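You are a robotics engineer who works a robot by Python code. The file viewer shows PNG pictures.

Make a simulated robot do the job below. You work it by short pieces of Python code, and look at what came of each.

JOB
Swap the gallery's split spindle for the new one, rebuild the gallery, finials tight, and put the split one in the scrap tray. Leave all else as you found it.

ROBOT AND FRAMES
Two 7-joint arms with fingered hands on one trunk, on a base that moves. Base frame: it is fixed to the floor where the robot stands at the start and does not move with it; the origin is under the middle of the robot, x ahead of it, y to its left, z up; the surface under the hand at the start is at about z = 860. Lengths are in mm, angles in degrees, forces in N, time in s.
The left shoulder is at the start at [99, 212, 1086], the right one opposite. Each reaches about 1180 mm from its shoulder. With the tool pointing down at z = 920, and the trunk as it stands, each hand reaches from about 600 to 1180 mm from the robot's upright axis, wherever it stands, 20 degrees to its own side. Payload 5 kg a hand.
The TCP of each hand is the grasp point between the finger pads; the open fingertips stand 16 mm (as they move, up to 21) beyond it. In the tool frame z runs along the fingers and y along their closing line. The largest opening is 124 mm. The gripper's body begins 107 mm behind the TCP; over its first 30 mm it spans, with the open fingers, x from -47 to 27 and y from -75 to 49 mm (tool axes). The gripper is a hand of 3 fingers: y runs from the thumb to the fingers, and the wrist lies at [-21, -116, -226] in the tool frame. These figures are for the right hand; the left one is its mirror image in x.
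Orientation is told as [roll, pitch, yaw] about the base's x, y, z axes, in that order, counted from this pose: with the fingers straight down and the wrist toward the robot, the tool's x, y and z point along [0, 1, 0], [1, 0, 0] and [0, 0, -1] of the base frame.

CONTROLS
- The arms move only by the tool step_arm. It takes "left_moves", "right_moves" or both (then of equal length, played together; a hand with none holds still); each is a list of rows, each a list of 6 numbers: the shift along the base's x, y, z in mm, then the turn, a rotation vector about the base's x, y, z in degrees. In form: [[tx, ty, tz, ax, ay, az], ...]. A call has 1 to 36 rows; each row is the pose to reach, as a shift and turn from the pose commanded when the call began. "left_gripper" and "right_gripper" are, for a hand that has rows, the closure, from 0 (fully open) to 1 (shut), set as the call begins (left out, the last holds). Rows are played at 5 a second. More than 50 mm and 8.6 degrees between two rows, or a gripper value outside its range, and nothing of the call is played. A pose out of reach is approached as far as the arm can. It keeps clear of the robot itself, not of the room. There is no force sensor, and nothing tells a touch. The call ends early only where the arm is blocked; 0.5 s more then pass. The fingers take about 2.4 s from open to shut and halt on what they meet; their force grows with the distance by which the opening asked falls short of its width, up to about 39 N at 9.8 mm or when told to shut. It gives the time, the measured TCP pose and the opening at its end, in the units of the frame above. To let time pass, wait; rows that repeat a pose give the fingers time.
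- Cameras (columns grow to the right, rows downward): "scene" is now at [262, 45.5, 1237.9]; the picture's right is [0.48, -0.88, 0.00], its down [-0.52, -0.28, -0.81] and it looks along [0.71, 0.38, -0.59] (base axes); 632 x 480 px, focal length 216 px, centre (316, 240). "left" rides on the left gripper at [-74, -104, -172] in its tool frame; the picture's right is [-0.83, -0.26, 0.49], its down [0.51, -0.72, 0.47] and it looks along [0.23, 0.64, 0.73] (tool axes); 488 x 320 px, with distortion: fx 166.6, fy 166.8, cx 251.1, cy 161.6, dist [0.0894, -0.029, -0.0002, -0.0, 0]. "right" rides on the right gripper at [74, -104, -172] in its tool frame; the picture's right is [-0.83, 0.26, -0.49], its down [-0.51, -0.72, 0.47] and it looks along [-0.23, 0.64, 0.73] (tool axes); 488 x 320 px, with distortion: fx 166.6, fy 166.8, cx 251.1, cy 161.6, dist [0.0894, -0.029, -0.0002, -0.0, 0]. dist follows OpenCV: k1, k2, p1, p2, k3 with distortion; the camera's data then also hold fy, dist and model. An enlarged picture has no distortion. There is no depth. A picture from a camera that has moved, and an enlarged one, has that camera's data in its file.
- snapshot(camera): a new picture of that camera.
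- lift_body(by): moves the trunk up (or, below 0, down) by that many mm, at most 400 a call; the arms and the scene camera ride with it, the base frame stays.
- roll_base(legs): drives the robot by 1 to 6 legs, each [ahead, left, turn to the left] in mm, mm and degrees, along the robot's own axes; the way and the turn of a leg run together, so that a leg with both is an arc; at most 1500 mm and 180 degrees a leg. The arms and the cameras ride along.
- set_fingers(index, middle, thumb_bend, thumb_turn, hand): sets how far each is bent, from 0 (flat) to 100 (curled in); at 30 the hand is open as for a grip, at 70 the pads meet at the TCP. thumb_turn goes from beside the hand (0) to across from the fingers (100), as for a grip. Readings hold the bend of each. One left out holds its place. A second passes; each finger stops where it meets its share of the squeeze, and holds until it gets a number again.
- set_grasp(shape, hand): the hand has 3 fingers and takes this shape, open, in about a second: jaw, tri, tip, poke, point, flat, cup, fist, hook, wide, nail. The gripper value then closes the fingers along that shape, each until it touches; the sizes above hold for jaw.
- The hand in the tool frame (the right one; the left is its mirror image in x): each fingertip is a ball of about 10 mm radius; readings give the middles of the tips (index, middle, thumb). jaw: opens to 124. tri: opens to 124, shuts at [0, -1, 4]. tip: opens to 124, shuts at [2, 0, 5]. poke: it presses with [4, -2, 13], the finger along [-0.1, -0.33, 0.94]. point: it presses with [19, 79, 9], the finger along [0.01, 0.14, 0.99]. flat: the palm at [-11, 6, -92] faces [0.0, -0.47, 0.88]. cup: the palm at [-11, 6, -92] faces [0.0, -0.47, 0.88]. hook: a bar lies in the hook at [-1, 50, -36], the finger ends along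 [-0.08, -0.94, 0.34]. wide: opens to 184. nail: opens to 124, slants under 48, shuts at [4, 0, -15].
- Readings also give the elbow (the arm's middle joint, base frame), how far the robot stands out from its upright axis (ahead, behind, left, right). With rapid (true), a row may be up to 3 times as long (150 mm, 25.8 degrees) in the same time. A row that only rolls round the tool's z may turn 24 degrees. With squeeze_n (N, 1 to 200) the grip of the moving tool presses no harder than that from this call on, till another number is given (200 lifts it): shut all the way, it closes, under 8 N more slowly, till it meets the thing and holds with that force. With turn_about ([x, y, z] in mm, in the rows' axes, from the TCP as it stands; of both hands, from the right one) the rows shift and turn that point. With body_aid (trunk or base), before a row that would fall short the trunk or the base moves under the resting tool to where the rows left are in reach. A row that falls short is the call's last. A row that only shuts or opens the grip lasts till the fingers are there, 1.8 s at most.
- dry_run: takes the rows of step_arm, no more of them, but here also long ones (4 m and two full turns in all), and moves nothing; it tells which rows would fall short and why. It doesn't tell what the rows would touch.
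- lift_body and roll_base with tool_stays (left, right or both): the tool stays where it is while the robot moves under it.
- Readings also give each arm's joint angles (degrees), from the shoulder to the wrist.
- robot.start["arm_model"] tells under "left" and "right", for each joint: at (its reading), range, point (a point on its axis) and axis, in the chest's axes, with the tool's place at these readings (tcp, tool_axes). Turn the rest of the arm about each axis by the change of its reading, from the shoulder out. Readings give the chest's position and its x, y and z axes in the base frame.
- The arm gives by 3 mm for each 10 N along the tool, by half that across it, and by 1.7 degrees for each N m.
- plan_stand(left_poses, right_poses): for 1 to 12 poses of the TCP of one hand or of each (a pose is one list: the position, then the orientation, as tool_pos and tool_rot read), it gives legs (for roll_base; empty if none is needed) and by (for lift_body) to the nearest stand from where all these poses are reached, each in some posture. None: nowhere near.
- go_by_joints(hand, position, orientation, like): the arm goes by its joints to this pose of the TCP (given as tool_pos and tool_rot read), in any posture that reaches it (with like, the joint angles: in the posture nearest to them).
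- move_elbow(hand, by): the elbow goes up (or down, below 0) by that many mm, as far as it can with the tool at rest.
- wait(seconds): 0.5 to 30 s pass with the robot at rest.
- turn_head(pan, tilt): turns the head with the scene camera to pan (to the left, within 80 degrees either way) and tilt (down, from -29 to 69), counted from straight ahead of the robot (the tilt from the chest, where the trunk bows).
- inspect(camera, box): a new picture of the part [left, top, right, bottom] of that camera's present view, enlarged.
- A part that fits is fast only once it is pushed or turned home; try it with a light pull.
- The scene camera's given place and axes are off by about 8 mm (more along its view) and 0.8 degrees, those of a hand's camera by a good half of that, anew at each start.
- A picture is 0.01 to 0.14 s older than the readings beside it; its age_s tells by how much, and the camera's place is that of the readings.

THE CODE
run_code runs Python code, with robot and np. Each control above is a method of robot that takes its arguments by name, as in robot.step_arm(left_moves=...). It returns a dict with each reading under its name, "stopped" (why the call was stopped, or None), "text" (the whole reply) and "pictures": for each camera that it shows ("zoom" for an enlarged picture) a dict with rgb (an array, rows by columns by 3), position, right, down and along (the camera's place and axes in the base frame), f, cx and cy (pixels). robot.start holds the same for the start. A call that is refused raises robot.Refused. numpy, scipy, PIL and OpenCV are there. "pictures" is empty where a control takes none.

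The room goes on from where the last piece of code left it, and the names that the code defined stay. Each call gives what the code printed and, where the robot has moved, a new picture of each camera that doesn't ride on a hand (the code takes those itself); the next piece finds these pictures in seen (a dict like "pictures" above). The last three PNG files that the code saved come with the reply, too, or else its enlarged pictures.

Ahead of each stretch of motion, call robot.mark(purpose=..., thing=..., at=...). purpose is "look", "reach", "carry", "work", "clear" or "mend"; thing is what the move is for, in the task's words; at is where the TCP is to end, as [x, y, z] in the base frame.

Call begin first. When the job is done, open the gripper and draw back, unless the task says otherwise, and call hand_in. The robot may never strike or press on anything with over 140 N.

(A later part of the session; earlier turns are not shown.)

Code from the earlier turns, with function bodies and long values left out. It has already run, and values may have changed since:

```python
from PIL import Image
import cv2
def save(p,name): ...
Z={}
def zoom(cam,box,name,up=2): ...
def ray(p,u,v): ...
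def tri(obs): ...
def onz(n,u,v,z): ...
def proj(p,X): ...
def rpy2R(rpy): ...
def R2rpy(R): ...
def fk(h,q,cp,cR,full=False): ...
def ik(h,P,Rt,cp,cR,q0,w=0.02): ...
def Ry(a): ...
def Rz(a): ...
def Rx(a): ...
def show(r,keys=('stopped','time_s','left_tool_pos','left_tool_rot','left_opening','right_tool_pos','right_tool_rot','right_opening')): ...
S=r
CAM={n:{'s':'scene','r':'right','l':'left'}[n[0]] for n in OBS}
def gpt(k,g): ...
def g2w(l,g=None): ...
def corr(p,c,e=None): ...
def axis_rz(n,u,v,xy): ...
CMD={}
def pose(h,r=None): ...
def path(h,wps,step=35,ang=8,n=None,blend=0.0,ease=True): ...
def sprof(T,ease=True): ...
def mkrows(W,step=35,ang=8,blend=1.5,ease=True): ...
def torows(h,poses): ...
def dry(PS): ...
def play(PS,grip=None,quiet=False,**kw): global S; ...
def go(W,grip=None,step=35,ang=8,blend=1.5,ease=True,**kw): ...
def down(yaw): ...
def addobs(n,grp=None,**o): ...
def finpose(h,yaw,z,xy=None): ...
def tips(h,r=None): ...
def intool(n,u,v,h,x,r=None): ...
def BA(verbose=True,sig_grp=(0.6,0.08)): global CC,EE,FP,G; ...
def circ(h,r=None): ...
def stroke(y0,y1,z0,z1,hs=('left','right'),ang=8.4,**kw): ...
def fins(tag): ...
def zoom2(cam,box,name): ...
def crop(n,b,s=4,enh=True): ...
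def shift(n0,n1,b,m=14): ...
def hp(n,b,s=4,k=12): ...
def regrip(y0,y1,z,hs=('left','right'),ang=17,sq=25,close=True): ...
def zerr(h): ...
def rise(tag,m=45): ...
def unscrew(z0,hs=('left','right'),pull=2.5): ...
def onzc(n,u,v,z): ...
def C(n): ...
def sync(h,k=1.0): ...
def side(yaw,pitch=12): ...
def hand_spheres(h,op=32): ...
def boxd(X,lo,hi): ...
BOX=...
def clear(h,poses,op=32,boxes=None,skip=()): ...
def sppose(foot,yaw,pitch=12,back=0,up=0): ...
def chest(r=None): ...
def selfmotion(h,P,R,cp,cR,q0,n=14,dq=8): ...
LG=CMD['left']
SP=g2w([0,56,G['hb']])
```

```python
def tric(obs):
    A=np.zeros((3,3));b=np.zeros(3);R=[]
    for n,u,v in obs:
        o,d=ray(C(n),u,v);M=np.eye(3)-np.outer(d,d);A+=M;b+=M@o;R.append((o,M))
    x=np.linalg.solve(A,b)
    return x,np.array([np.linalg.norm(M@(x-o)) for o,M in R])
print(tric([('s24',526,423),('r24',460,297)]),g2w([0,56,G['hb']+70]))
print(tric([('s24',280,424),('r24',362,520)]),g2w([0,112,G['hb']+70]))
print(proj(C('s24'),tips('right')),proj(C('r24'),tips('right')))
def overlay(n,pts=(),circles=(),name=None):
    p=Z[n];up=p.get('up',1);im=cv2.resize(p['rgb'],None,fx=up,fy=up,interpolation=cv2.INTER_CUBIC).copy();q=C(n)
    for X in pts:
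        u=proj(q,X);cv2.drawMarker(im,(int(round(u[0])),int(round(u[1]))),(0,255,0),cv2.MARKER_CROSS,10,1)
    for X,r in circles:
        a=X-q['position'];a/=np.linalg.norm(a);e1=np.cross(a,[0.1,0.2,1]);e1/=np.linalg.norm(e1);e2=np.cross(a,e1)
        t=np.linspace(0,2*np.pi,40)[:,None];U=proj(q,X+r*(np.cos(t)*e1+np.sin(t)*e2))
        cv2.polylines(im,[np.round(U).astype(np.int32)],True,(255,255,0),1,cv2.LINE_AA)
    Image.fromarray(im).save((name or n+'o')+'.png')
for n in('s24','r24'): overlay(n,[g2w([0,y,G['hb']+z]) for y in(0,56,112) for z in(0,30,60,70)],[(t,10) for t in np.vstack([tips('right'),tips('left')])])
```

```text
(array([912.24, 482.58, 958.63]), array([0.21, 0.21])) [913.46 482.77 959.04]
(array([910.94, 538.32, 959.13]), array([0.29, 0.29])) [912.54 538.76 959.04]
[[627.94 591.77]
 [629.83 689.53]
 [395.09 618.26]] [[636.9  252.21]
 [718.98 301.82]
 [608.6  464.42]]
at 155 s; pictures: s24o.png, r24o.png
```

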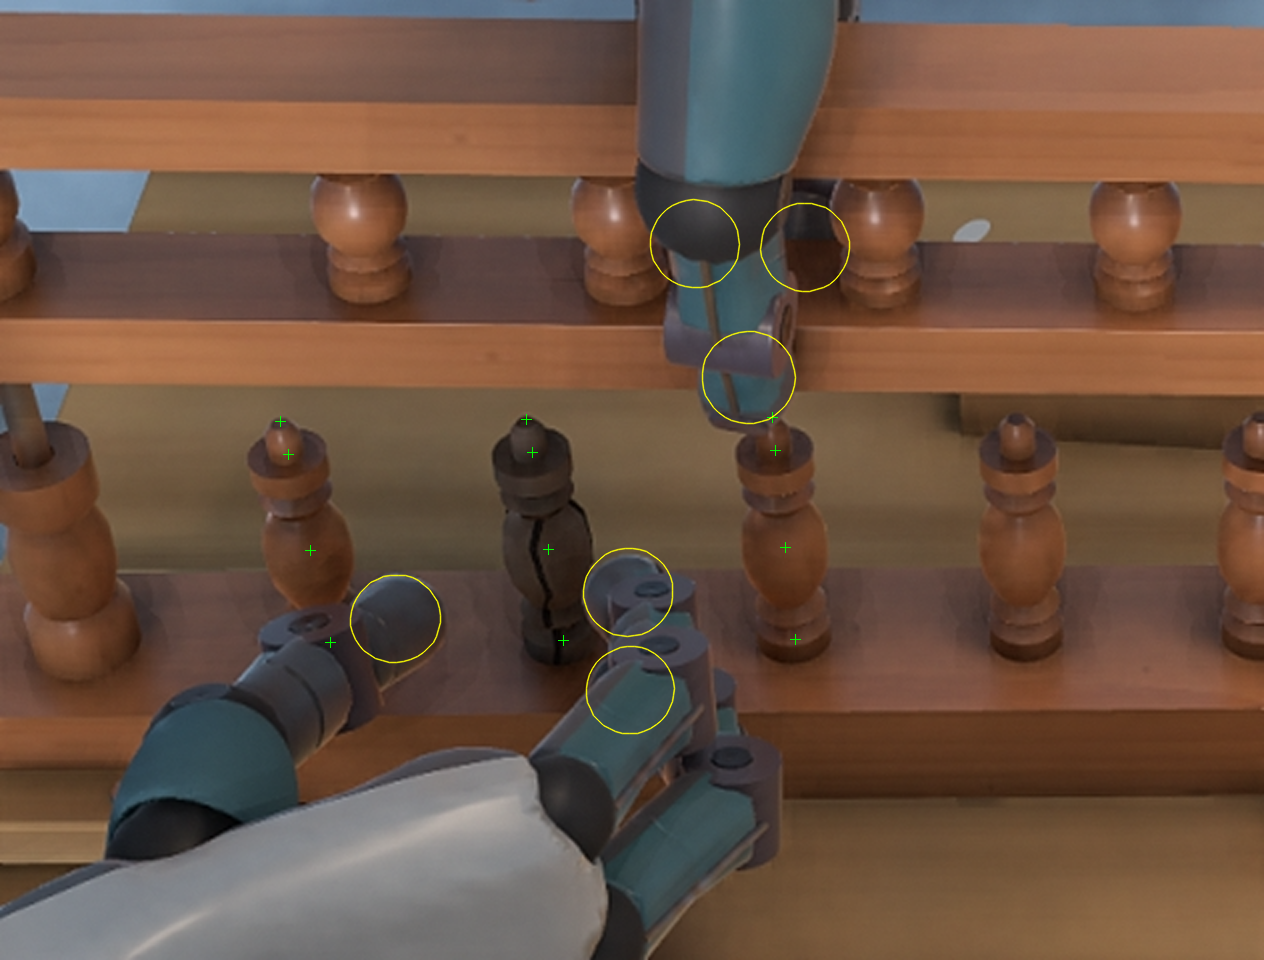

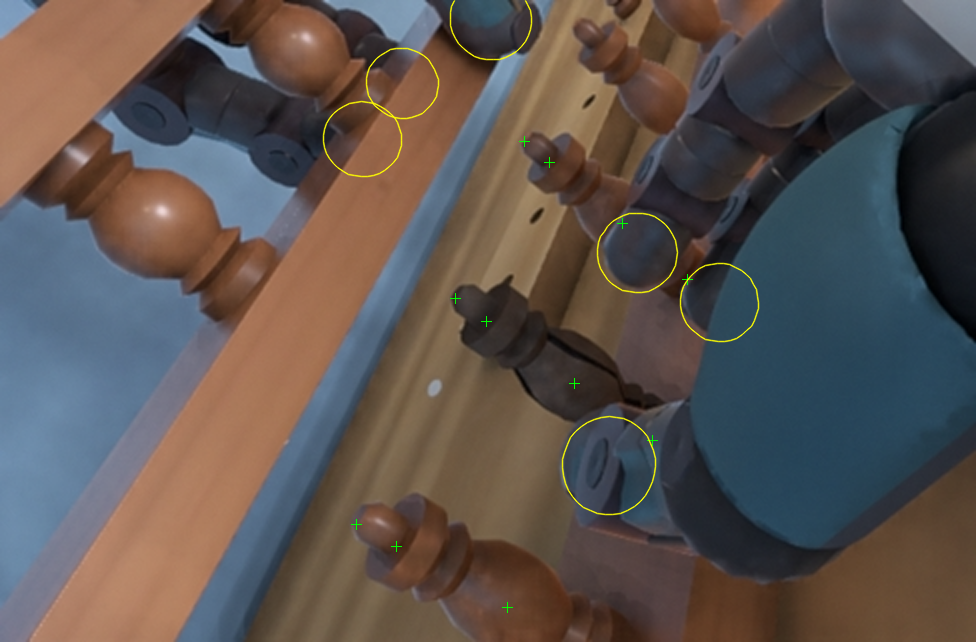

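```python
sync('right',0.6)
SP=np.array([912.9,482.6,889.04])
r=go({'right':[sppose(SP,-4,15,up=0.5)]},step=10)
r=play({'right':[CMD['right']]},grip=dict(right=1),squeeze_n=6)
print(S['left_opening'],S['left_fingertips'],S['left_tool_pos'])
zoom('scene',[240,215,320,275],'s25');zoom('right',[150,130,290,250],'r25');S25=S
```

```text
t156.6 right [909.1 483.2 923.3] [75.0, -0.2, -94.0] err [-0.41  0.36 -0.24] [-0.2   0.01 -0.  ] open 33.3 [[9.3, 26.5, 5.4], [-16.1, 25.6, 5.1], [0.7, -27.4, 3.1]] q [66.2, -7.2, -72.2, 70.8, -38.7, -111.1, 172.2]
t158.0 right [908.6 483.2 923.5] [75.0, -0.2, -94.0] err [-0.91  0.36 -0.04] [-0.2   0.01 -0.  ] open 16.5 [[8.5, 15.0, 5.0], [-16.7, 15.8, 4.6], [0.0, -20.6, 3.1]] q [66.2, -7.2, -72.3, 70.9, -38.7, -111.1, 172.2]
24.3 [[-9.0, 21.2, 5.2], [15.9, 21.2, 3.7], [-0.6, -26.1, 4.2]] [915.2, 427.6, 996.1]
s25 (480, 632, 3) {'position': array([ 324.7,  328.1, 1456.7]), 'right': array([-0., -1.,  0.]), 'down': array([-0.64,  0.  , -0.77]), 'along': array([ 0.77, -0.  , -0.64]), 'f': np.float64(1709.9), 'cx': np.float64(600.4), 'cy': np.float64(200.5), 'age_s': np.float64(0.026), 'up': np.int64(2)}
r25 (321, 488, 3) {'position': array([ 769. ,  597.3, 1036.9]), 'right': array([-0.71, -0.21, -0.67]), 'down': array([ 0.37,  0.7 , -0.61]), 'along': array([ 0.6 , -0.69, -0.41]), 'f': np.float64(455.0), 'cx': np.float64(325.3), 'cy': np.float64(85.6), 'age_s': np.float64(0.027), 'up': np.int64(2)}
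at 158 s; pictures: scene, s25.png, r25.png
```

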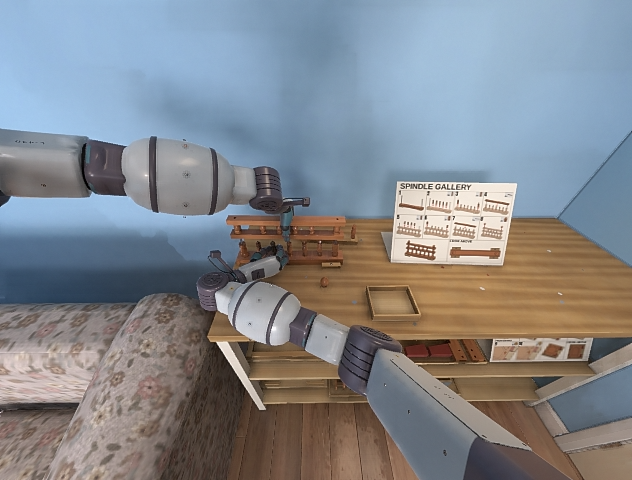

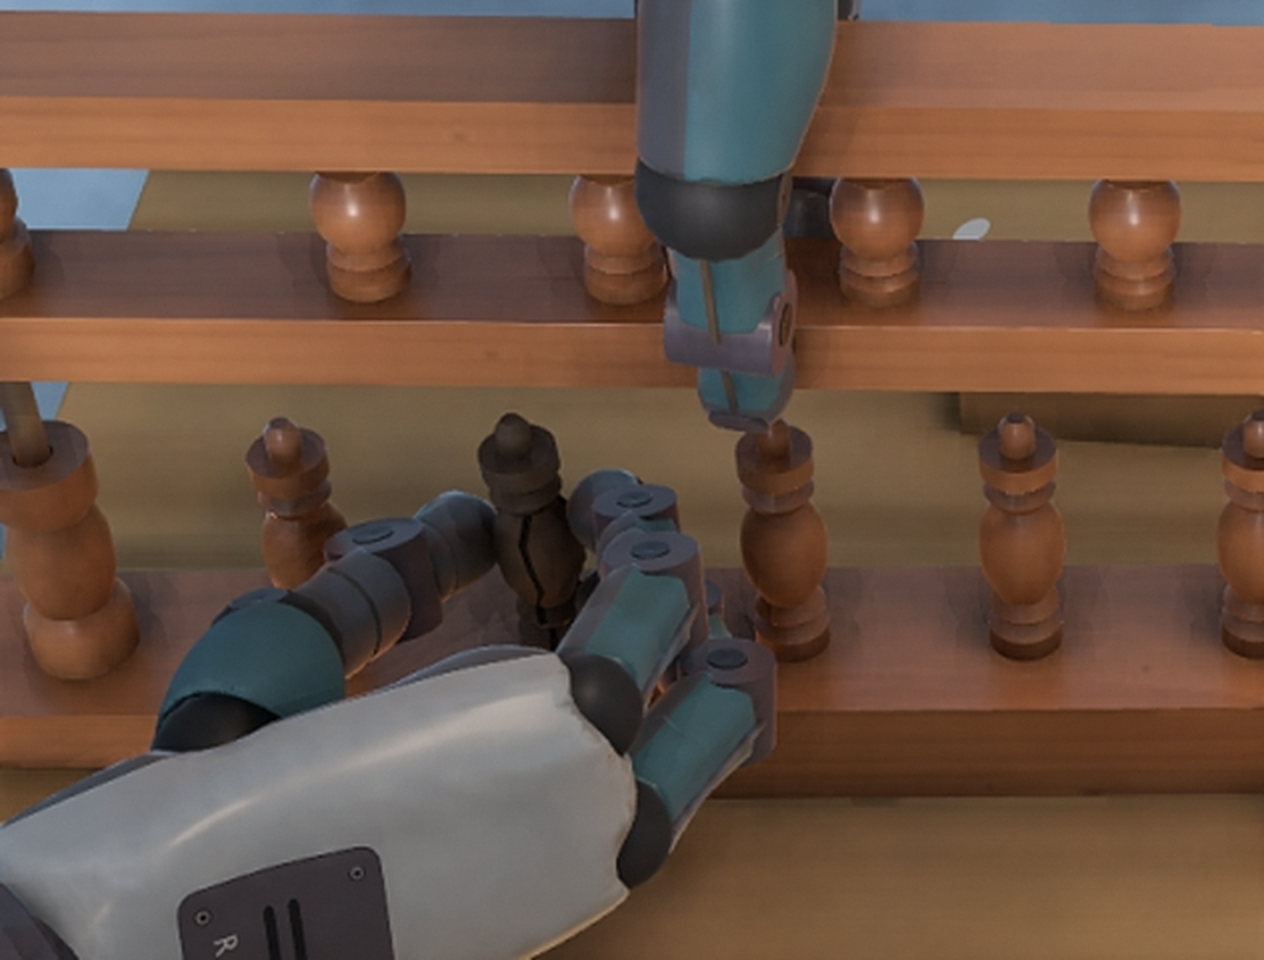

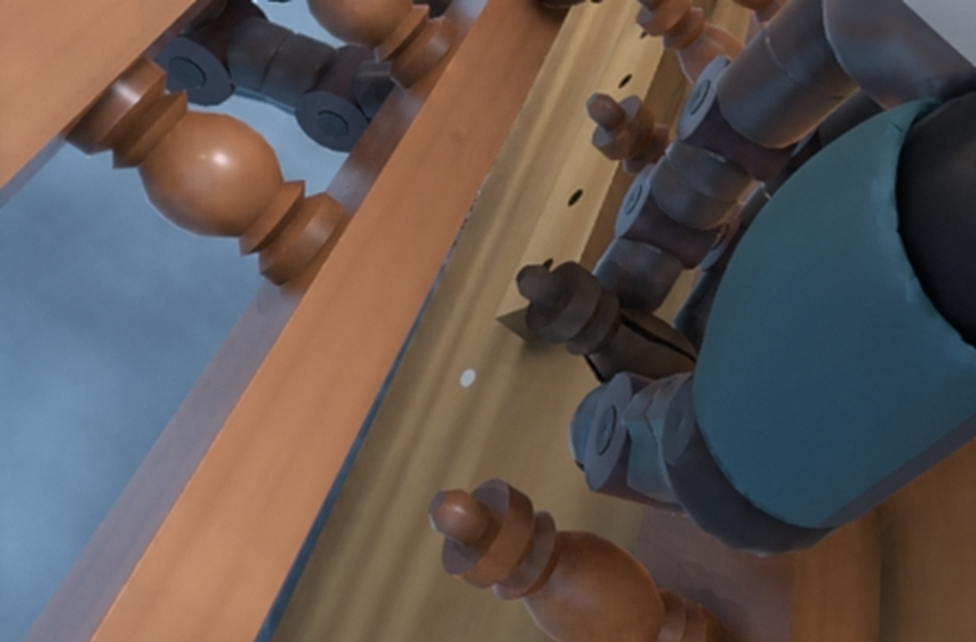

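```python
robot.mark(purpose='carry',thing='split spindle',at=[705,265,878])
p,R=CMD['right']
r=play({'right':[(p+[0,0,dz],R) for dz in(2,6,10,14)]})
zoom('scene',[240,215,320,275],'s26');zoom('right',[150,130,290,250],'r26');S26=S
```

```text
t159.2 right [909.8 481.3 937.3] [75.0, -0.2, -93.9] err [ 0.29 -1.54 -0.24] [-0.2   0.01  0.1 ] open 15.8 [[9.0, 15.5, 5.1], [-16.7, 15.8, 4.6], [0.0, -20.6, 3.1]] q [68.2, -6.5, -73.8, 72.3, -36.1, -112.8, 172.3]
s26 (480, 632, 3) {'position': array([ 324.6,  328.1, 1457. ]), 'right': array([-0., -1., -0.]), 'down': array([-0.64,  0.  , -0.77]), 'along': array([ 0.77, -0.  , -0.64]), 'f': np.float64(1709.9), 'cx': np.float64(600.4), 'cy': np.float64(200.5), 'age_s': np.float64(0.028), 'up': np.int64(2)}
r26 (321, 488, 3) {'position': array([ 769.9,  596.8, 1051.3]), 'right': array([-0.71, -0.22, -0.67]), 'down': array([ 0.37,  0.69, -0.62]), 'along': array([ 0.6 , -0.69, -0.41]), 'f': np.float64(455.0), 'cx': np.float64(325.3), 'cy': np.float64(85.6), 'age_s': np.float64(0.029), 'up': np.int64(2)}
at 159 s; pictures: scene, s26.png, r26.png
```

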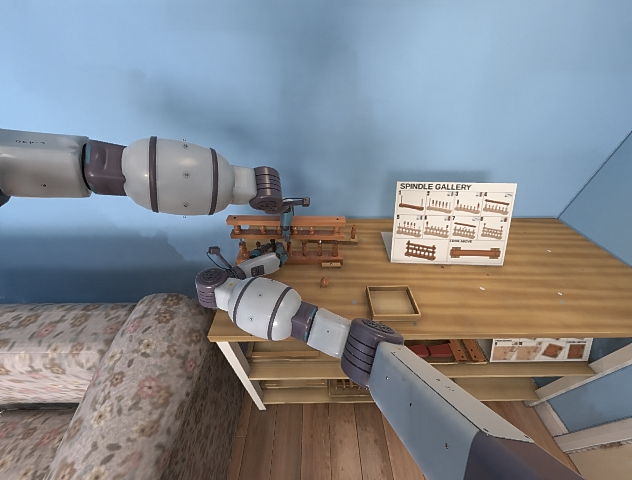

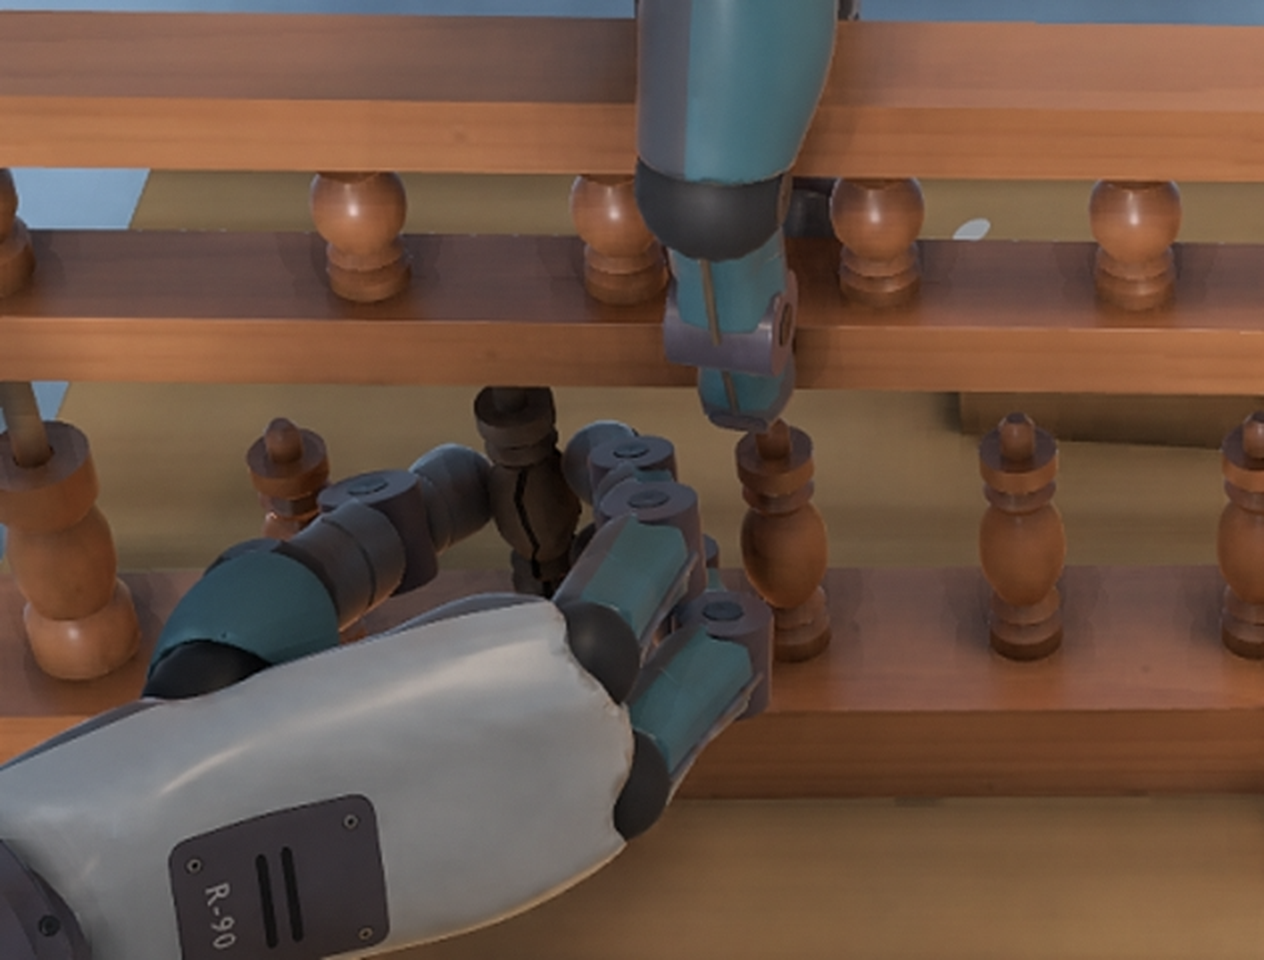

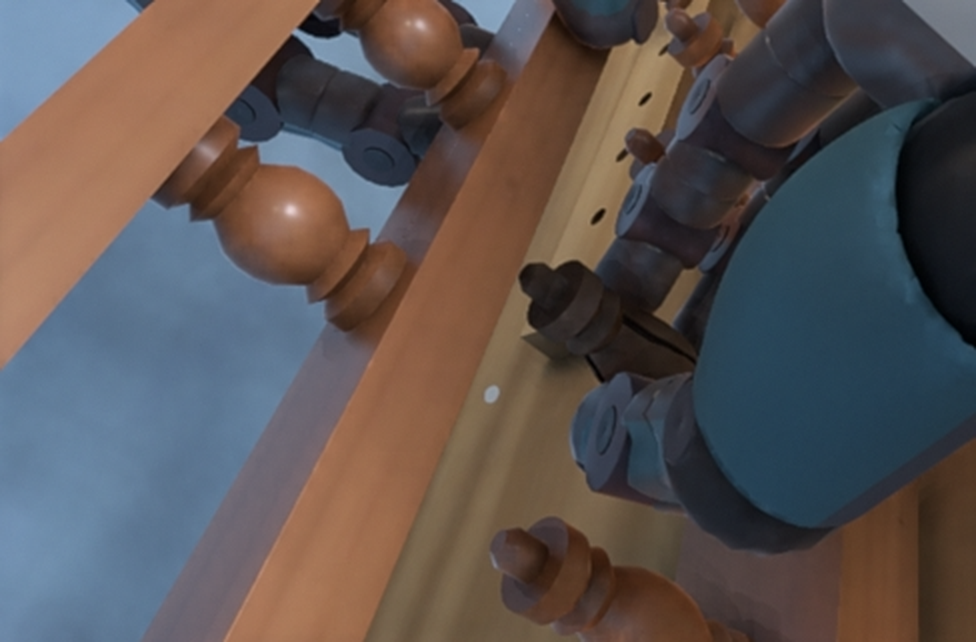

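```python
p,R=CMD['right'];f=Rz(-4)@[1,0,0]
r=play({'right':[(p+[0,0,dz]-f*b,R) for dz,b in((2,1),(3,6),(3,18),(3,36),(3,52))]})
zoom('scene',[240,215,320,275],'s27');zoom('right',[150,130,290,250],'r27');S27=S
PS=mkrows({'right':[([790,440,950],side(5,40)),([705,255,925],side(35,102)),([705,255,885],side(35,102))]},step=35,blend=1.5)
print(len(PS['right']),clear('right',PS['right'],op=20));dry(PS)
```

```text
t160.7 right [855.9 485.7 940.9] [74.9, -0.2, -93.9] err [-1.73 -0.76  0.36] [-0.19  0.11  0.1 ] open 16.6 [[9.6, 15.5, 5.1], [-16.7, 15.8, 4.6], [1.1, -19.5, 3.3]] q [61.5, -6.5, -70.6, 79.7, -45.5, -115.3, 166.5]
s27 (480, 632, 3) {'position': array([ 324.5,  328.2, 1457.5]), 'right': array([-0., -1.,  0.]), 'down': array([-0.64,  0.  , -0.77]), 'along': array([ 0.77, -0.  , -0.64]), 'f': np.float64(1709.9), 'cx': np.float64(600.4), 'cy': np.float64(200.5), 'age_s': np.float64(0.029), 'up': np.int64(2)}
r27 (321, 488, 3) {'position': array([ 718.2,  599.4, 1055.7]), 'right': array([-0.71, -0.22, -0.67]), 'down': array([ 0.37,  0.7 , -0.62]), 'along': array([ 0.6 , -0.69, -0.41]), 'f': np.float64(455.0), 'cx': np.float64(325.3), 'cy': np.float64(85.6), 'age_s': np.float64(0.03), 'up': np.int64(2)}
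15 {'table': (8.3, 'idx', 14), 'gal': (19.9, 'idx', 0), 'finial': (31.2, 'idx', 9), 'sheet': (219.7, 'midP', 14), 'tray': (27.5, 'midD', 14)}
every row is in reach
right fingertips at the last pose, as now bent (base frame): [[720.0, 246.0, 879.0], [700.0, 232.0, 883.0], [693.0, 271.0, 882.0]]
at 161 s; pictures: scene, s27.png, r27.png
```

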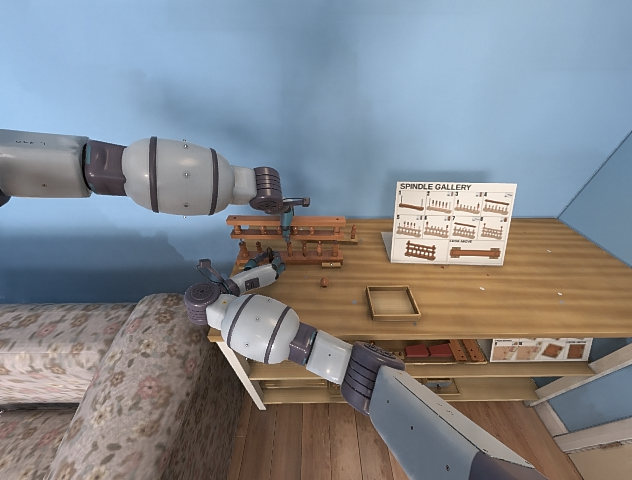

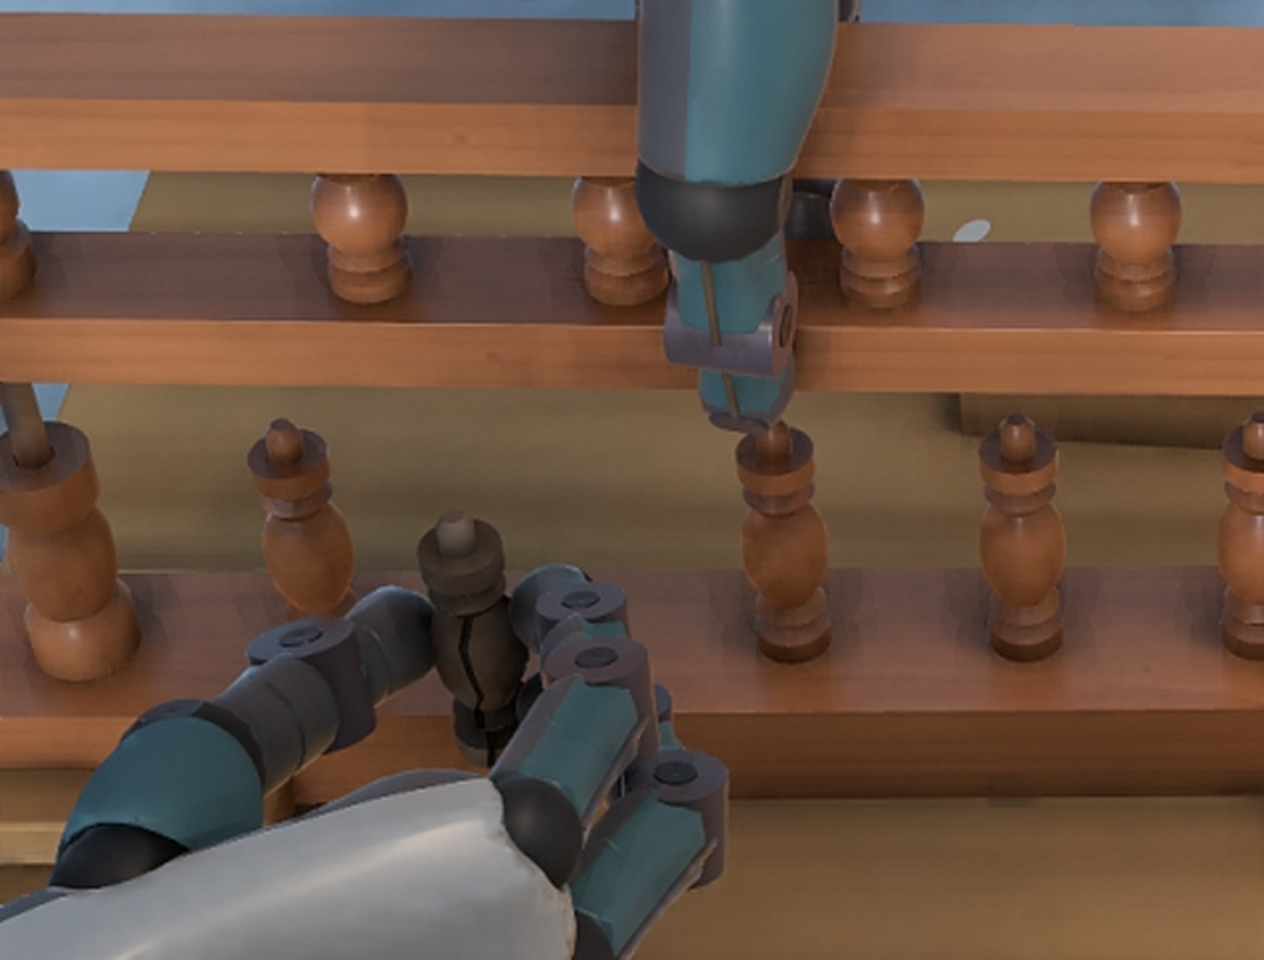

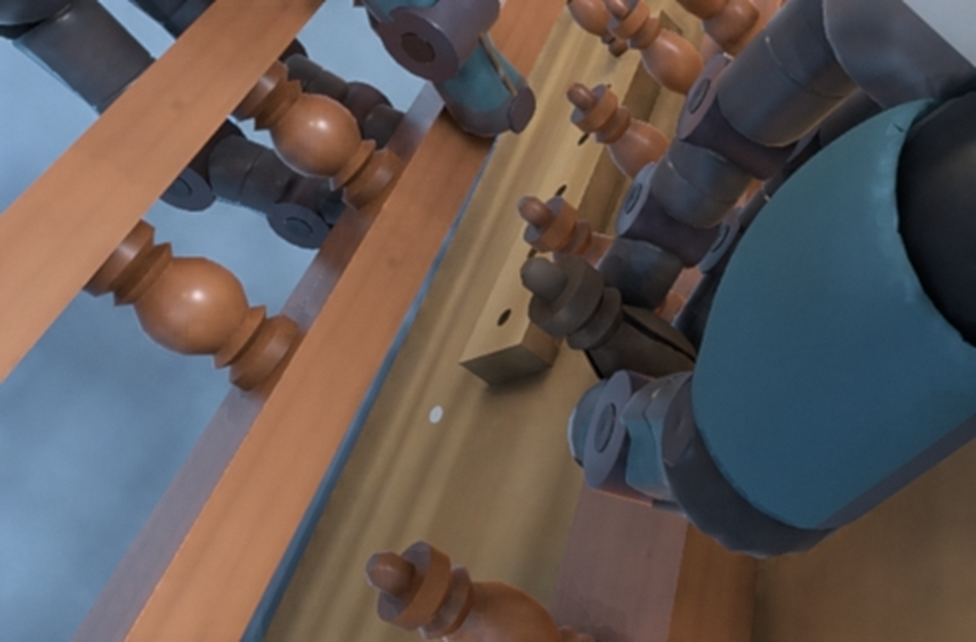

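```python
PS=mkrows({'right':[([790,440,950],side(5,40)),([705,255,925],side(35,103)),([705,255,883],side(35,103))]},step=35,blend=1.5)
r=play(PS)
zoom('right',[150,130,290,250],'r28');zoom('scene',[290,250,390,325],'s28');zoom('left',[330,170,488,320],'l28')
```

```text
t164.1 right [704.1 255.5 881.4] [-13.0, 0.0, -55.2] err [-0.9  0.5 -1.6] [ 0.  -0.  -0.2] open 16.6 [[9.6, 15.5, 5.1], [-16.7, 15.8, 4.6], [1.1, -19.5, 3.3]] q [33.6, -18.8, -18.6, 111.5, -60.7, -115.0, 38.8]
r28 (321, 488, 3) {'position': array([ 735.4,  402.8, 1032.5]), 'right': array([-0.42, -0.61,  0.67]), 'down': array([-0.9 ,  0.25, -0.34]), 'along': array([ 0.04, -0.75, -0.66]), 'f': np.float64(455.0), 'cx': np.float64(325.3), 'cy': np.float64(85.6), 'age_s': np.float64(0.018), 'up': np.int64(2)}
s28 (480, 632, 3) {'position': array([ 324.5,  328.4, 1457.3]), 'right': array([-0., -1.,  0.]), 'down': array([-0.64,  0.  , -0.77]), 'along': array([ 0.77, -0.  , -0.64]), 'f': np.float64(1367.9), 'cx': np.float64(164.3), 'cy': np.float64(-60.2), 'age_s': np.float64(0.05), 'up': np.int64(2)}
l28 (321, 488, 3) {'position': array([ 811.8,  355.3, 1169.8]), 'right': array([-0.25, -0.84, -0.48]), 'down': array([-0.73,  0.49, -0.48]), 'along': array([ 0.64,  0.23, -0.73]), 'f': np.float64(364.5), 'cx': np.float64(-90.8), 'cy': np.float64(-17.4), 'age_s': np.float64(0.02), 'up': np.int64(2)}
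at 164 s; pictures: scene, r28.png, s28.png, l28.png
```

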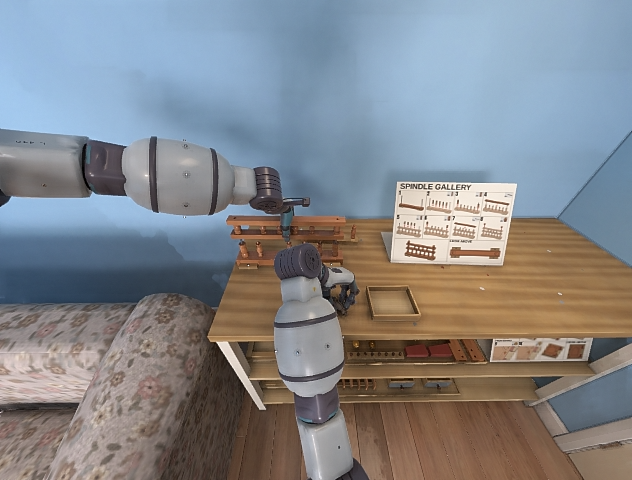

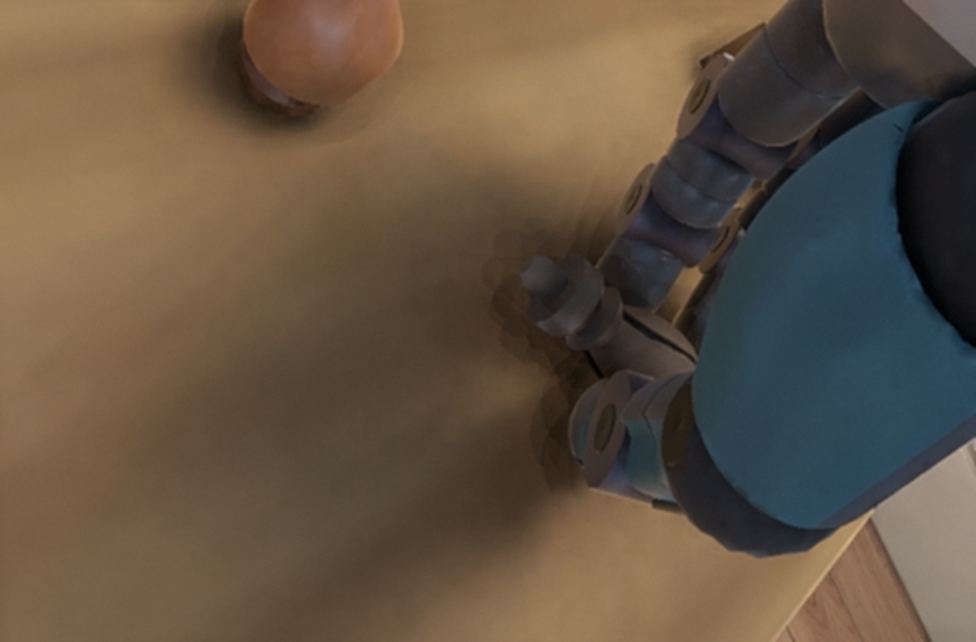

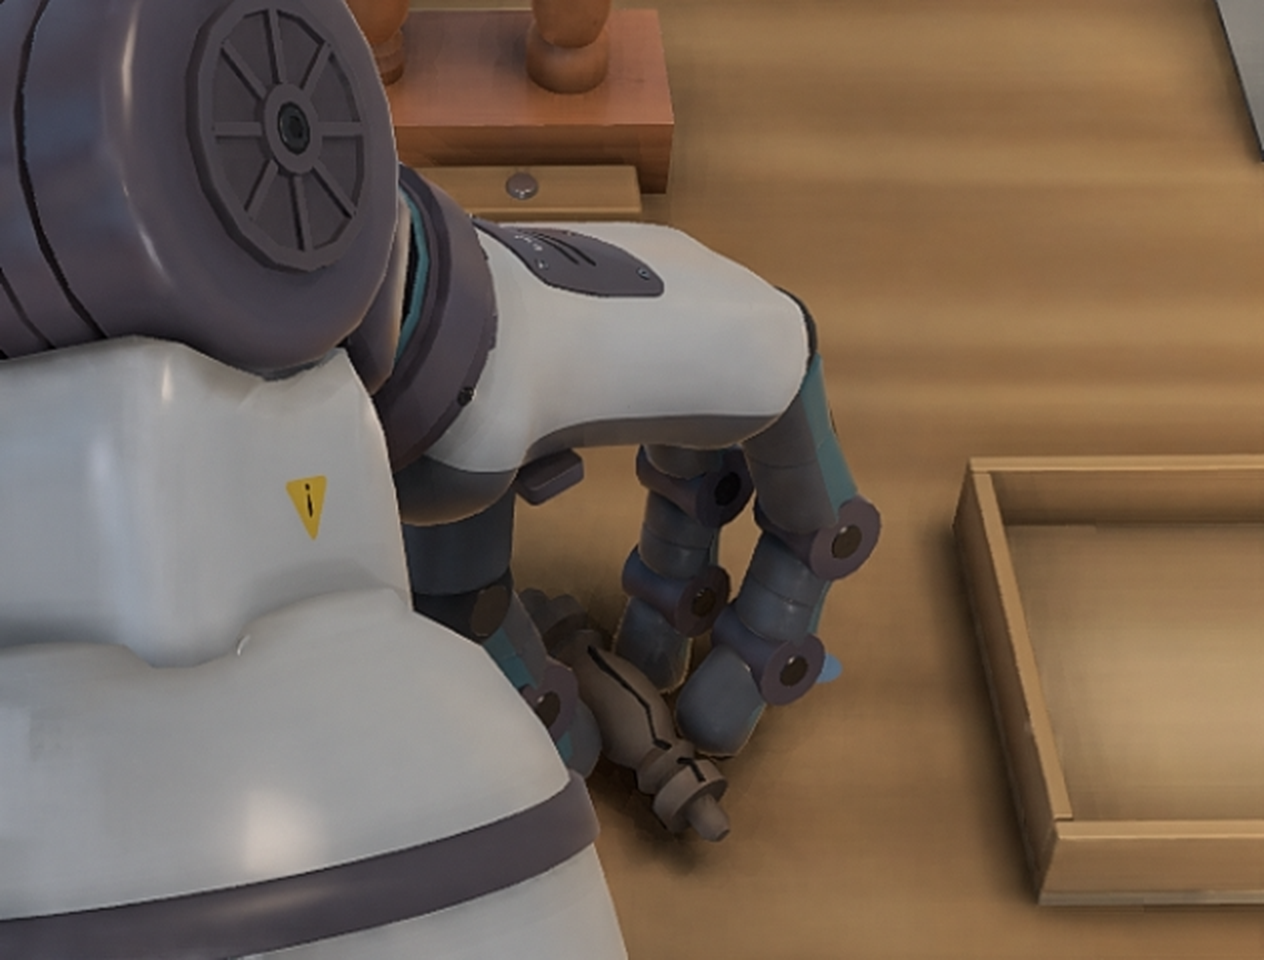

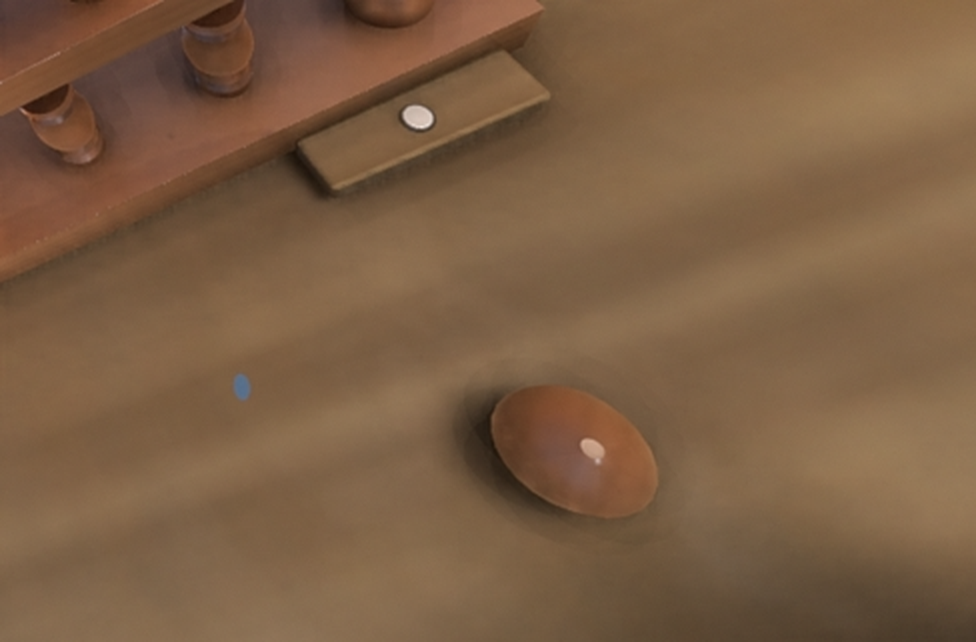

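```python
p,R=CMD['right']
r=play({'right':[(p+[0,0,dz],R) for dz in(-2.5,-4.5)]})
robot.mark(purpose='clear',thing='split spindle',at=[705,255,950])
r=play({'right':[CMD['right']]},grip=dict(right=0.72))
zoom('right',[150,130,290,250],'r29');zoom('scene',[305,265,375,318],'s29')
NS=np.array([1033.0,173.3,879.3])
for yaw in(25,30,35,40,45):
  for pit in(12,15):
    print(yaw,pit,clear('right',[sppose(NS,yaw,pit,back=b,up=u) for b,u in((0,0),(30,0),(0,20))],op=36))
print(onzc('s14R',630,320,860) if 0 else '',onzc('m1',1015,343,860) if 0 else '')
CAM['m6']='scene';print('sheet',onzc('m6',1195,592,860),onzc('m6',1126,372,860),'tray',onzc('m6',1022,760,892),onzc('m6',1015,790,860))
```

```text
t164.8 right [703.8 255.1 878.1] [-12.9, -0.1, -55.2] err [-1.2  0.1 -0.4] [-0.02 -0.14 -0.2 ] open 16.5 [[9.3, 14.7, 3.7], [-16.7, 15.8, 4.6], [1.1, -19.5, 3.3]] q [33.5, -18.2, -19.0, 111.3, -60.1, -115.1, 39.7]
t166.6 right [703.9 255.2 878.4] [-12.9, -0.1, -55.2] err [-1.1  0.2 -0.1] [-0.02 -0.14 -0.2 ] open 38.4 [[7.3, 30.7, 5.4], [-16.3, 27.8, 5.4], [1.0, -28.7, 3.4]] q [33.5, -18.3, -18.9, 111.4, -60.1, -115.1, 39.6]
r29 (321, 488, 3) {'position': array([ 735. ,  403.2, 1029. ]), 'right': array([-0.43, -0.61,  0.66]), 'down': array([-0.9 ,  0.25, -0.35]), 'along': array([ 0.05, -0.75, -0.66]), 'f': np.float64(455.0), 'cx': np.float64(325.3), 'cy': np.float64(85.6), 'age_s': np.float64(0.037), 'up': np.int64(2)}
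s29 (480, 632, 3) {'position': array([ 324. ,  328.2, 1457.5]), 'right': array([-0., -1.,  0.]), 'down': array([-0.64,  0.  , -0.77]), 'along': array([ 0.77, -0.  , -0.64]), 'f': np.float64(1954.1), 'cx': np.float64(99.3), 'cy': np.float64(-225.0), 'age_s': np.float64(0.036), 'up': np.int64(2)}
25 12 {'table': (23.7, 'wrist', 0), 'gal': (28.2, 'thbM', 2), 'finial': (52.1, 'wrist', 0), 'sheet': (21.9, 'kn2', 1), 'tray': (-8.3, 'wrist', 1)}
25 15 {'table': (26.6, 'mid', 1), 'gal': (24.1, 'cam', 0), 'finial': (56.1, 'wrist', 0), 'sheet': (22.0, 'kn2', 1), 'tray': (3.5, 'wrist', 1)}
30 12 {'table': (23.7, 'wrist', 0), 'gal': (34.8, 'thbM', 0), 'finial': (73.3, 'wrist', 0), 'sheet': (12.9, 'kn2', 1), 'tray': (-8.3, 'wrist', 0)}
30 15 {'table': (26.6, 'mid', 1), 'gal': (34.6, 'thbM', 0), 'finial': (76.4, 'wrist', 0), 'sheet': (13.0, 'kn2', 1), 'tray': (3.5, 'wrist', 0)}
35 12 {'table': (23.7, 'wrist', 0), 'gal': (41.7, 'thbM', 0), 'finial': (94.7, 'wrist', 0), 'sheet': (4.7, 'kn2', 1), 'tray': (-8.3, 'wrist', 0)}
35 15 {'table': (26.6, 'mid', 1), 'gal': (41.4, 'thbM', 0), 'finial': (97.2, 'wrist', 0), 'sheet': (4.8, 'kn2', 1), 'tray': (3.5, 'wrist', 0)}
40 12 {'table': (23.7, 'wrist', 0), 'gal': (48.8, 'thbM', 2), 'finial': (116.1, 'wrist', 0), 'sheet': (-2.7, 'kn2', 1), 'tray': (-8.3, 'wrist', 0)}
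40 15 {'table': (26.6, 'mid', 1), 'gal': (48.4, 'thbM', 2), 'finial': (118.0, 'wrist', 0), 'sheet': (-2.5, 'kn2', 1), 'tray': (3.5, 'wrist', 0)}
45 12 {'table': (23.7, 'wrist', 0), 'gal': (51.9, 'thbI', 0), 'finial': (137.2, 'wrist', 0), 'sheet': (-9.2, 'kn2', 1), 'tray': (-8.3, 'wrist', 0)}
45 15 {'table': (26.6, 'mid', 1), 'gal': (52.0, 'thbI', 2), 'finial': (138.7, 'wrist', 0), 'sheet': (-9.1, 'kn2', 1), 'tray': (3.5, 'wrist', 0)}
 
sheet [903.13  40.74 860.  ] [1094.63   34.59  860.  ] tray [765.86 161.93 892.  ] [773.32 159.15 860.  ]
at 167 s; pictures: scene, r29.png, s29.png
```

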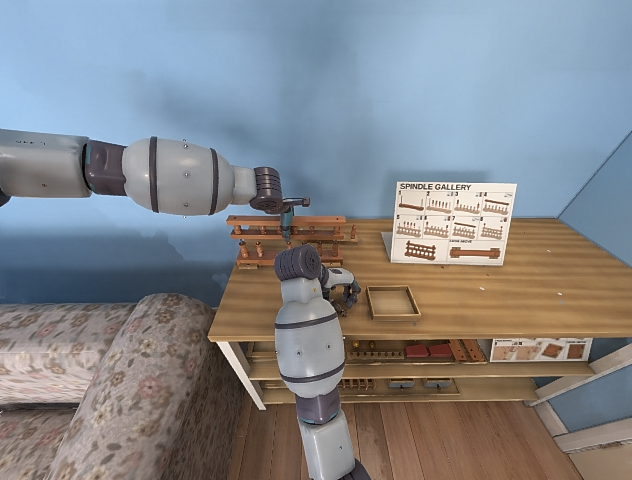

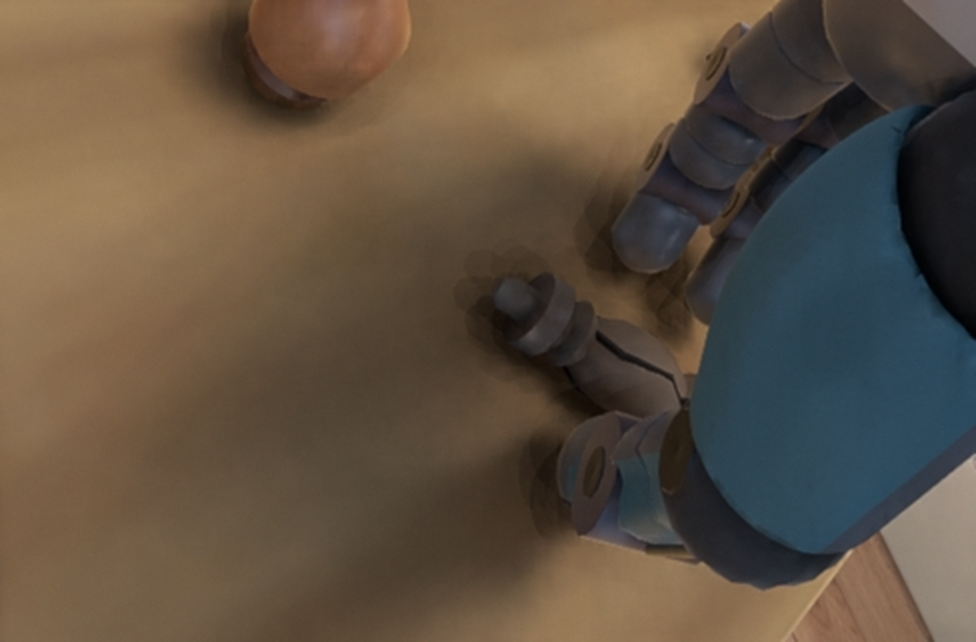

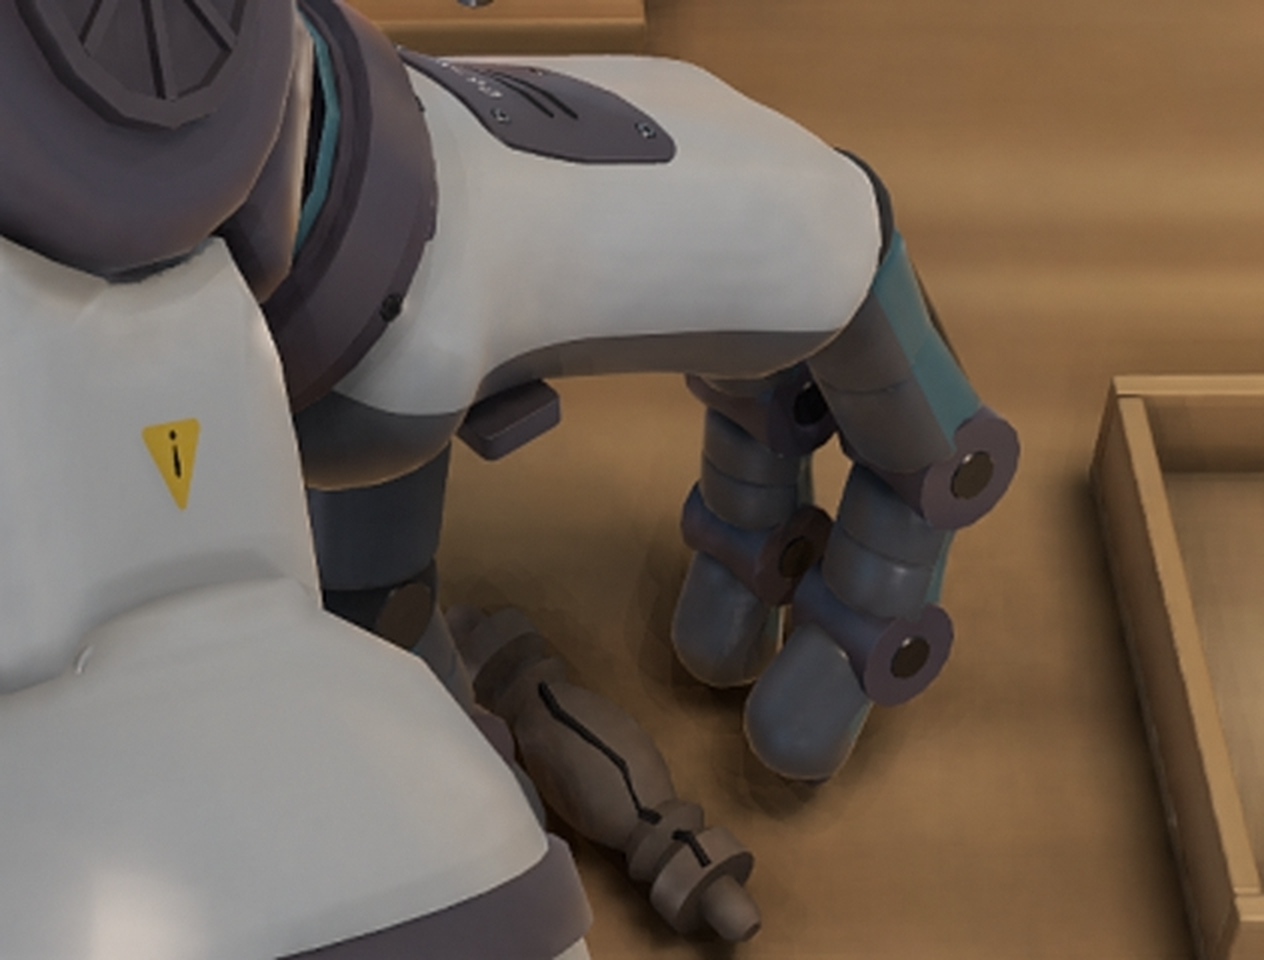

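```python
print('tenon',np.linalg.norm(onzc('s29',750,926,869)-onzc('s29',714,888,869)))
BOX['tray']=([660,18,860],[773,165,894]);BOX['split']=([662,225,860],[742,290,881])
def armclear(h,poses,q0=None,boxes=None,ch=None,verbose=False):
    cp,cR=ch or chest();q=np.array(q0 if q0 is not None else S[h+'_joint angles'],float);out={};Q=[]
    for i,(P,R) in enumerate(poses):
        q,e=ik(h,P,R,cp,cR,q);pts=fk(h,q,cp,cR,True)[2];Q.append((q,pts[3],e))
        el,wr,sh=pts[3],pts[5],pts[1]
        sph=[('fa%.1f'%t,wr+(el-wr)*t,r) for t,r in((.15,50),(.27,70),(.38,74),(.5,62),(.65,48),(.8,52),(1,75))]+[('ua%.1f'%t,el+(sh-el)*t,80) for t in(.25,.5)]
        for n,X,r in sph:
            for b,(lo,hi) in (boxes or BOX).items():
                d=boxd(X,lo,hi)-r
                if b not in out or d<out[b][0]: out[b]=(round(float(d),1),n,i)
        if verbose: print(i,np.round(q),np.round(el),round(e,1))
    return out,Q
p,R=CMD['right']
W={'right':[(p+[0,0,70],R),([800,170,975],side(27,50)),sppose(NS,24,16,back=100,up=45)]}
PS=mkrows(W,step=35,blend=1.5)
full=PS['right']+[sppose(NS,24,16,back=50,up=5),sppose(NS,24,16)]
print(clear('right',full[2:],op=36));print(armclear('right',full,verbose=True)[0]);dry({'right':full})
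```

```text
tenon 8.786589172818838
{'table': (26.5, 'mid', 14), 'gal': (20.1, 'cam', 14), 'finial': (53.7, 'wrist', 14), 'sheet': (-0.3, 'midP', 12), 'tray': (9.6, 'wrist', 14), 'split': (35.3, 'wrist', 14)}
0 [  33.  -21.  -17.  112.  -63. -113.   37.] [300. 298. 867.] 2.8
1 [  34.  -21.  -18.  114.  -64. -113.   34.] [305. 299. 869.] 12.5
2 [  36.  -21.  -17.  116.  -64. -113.   33.] [316. 298. 872.] 15.5
3 [  37.  -21.  -16.  118.  -60. -113.   36.] [324. 297. 875.] 4.3
4 [  36.  -21.  -13.  121.  -56. -110.   40.] [321. 296. 873.] 0.0
5 [  35.  -21.  -11.  124.  -51. -105.   44.] [312. 293. 869.] 0.0
6 [ 33. -21.  -8. 126. -47. -99.  48.] [302. 291. 865.] 0.0
7 [ 32. -20.  -6. 127. -42. -93.  52.] [291. 287. 860.] 0.0
8 [ 31. -20.  -3. 128. -37. -87.  56.] [281. 283. 856.] 0.0
9 [ 30. -20.  -0. 127. -32. -79.  60.] [273. 278. 852.] 0.0
10 [ 29. -19.   2. 125. -27. -70.  64.] [268. 269. 848.] 0.0
11 [ 29. -18.   4. 121. -23. -61.  69.] [268. 261. 846.] 0.0
12 [ 29. -17.   7. 117. -20. -51.  73.] [272. 254. 844.] 0.0
13 [ 30. -17.   9. 112. -18. -42.  76.] [280. 249. 845.] 0.0
14 [ 31. -17.   9. 109. -17. -38.  78.] [285. 247. 845.] 0.0
15 [ 35. -18.  11.  99. -21. -30.  80.] [313. 261. 857.] 0.0
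16 [ 40. -20.  13.  91. -25. -27.  81.] [352. 275. 877.] 0.0
{'table': (-8.8, 'fa0.4', 16), 'gal': (122.6, 'fa0.1', 16), 'finial': (62.8, 'fa0.1', 16), 'sheet': (191.4, 'fa0.1', 16), 'tray': (-9.2, 'fa0.3', 16), 'split': (-15.3, 'fa0.3', 16)}
every row is in reach
right fingertips at the last pose, as now bent (base frame): [[1048.0, 146.0, 919.0], [1041.0, 146.0, 896.0], [1020.0, 199.0, 912.0]]
at 167 s; pictures: scene
```

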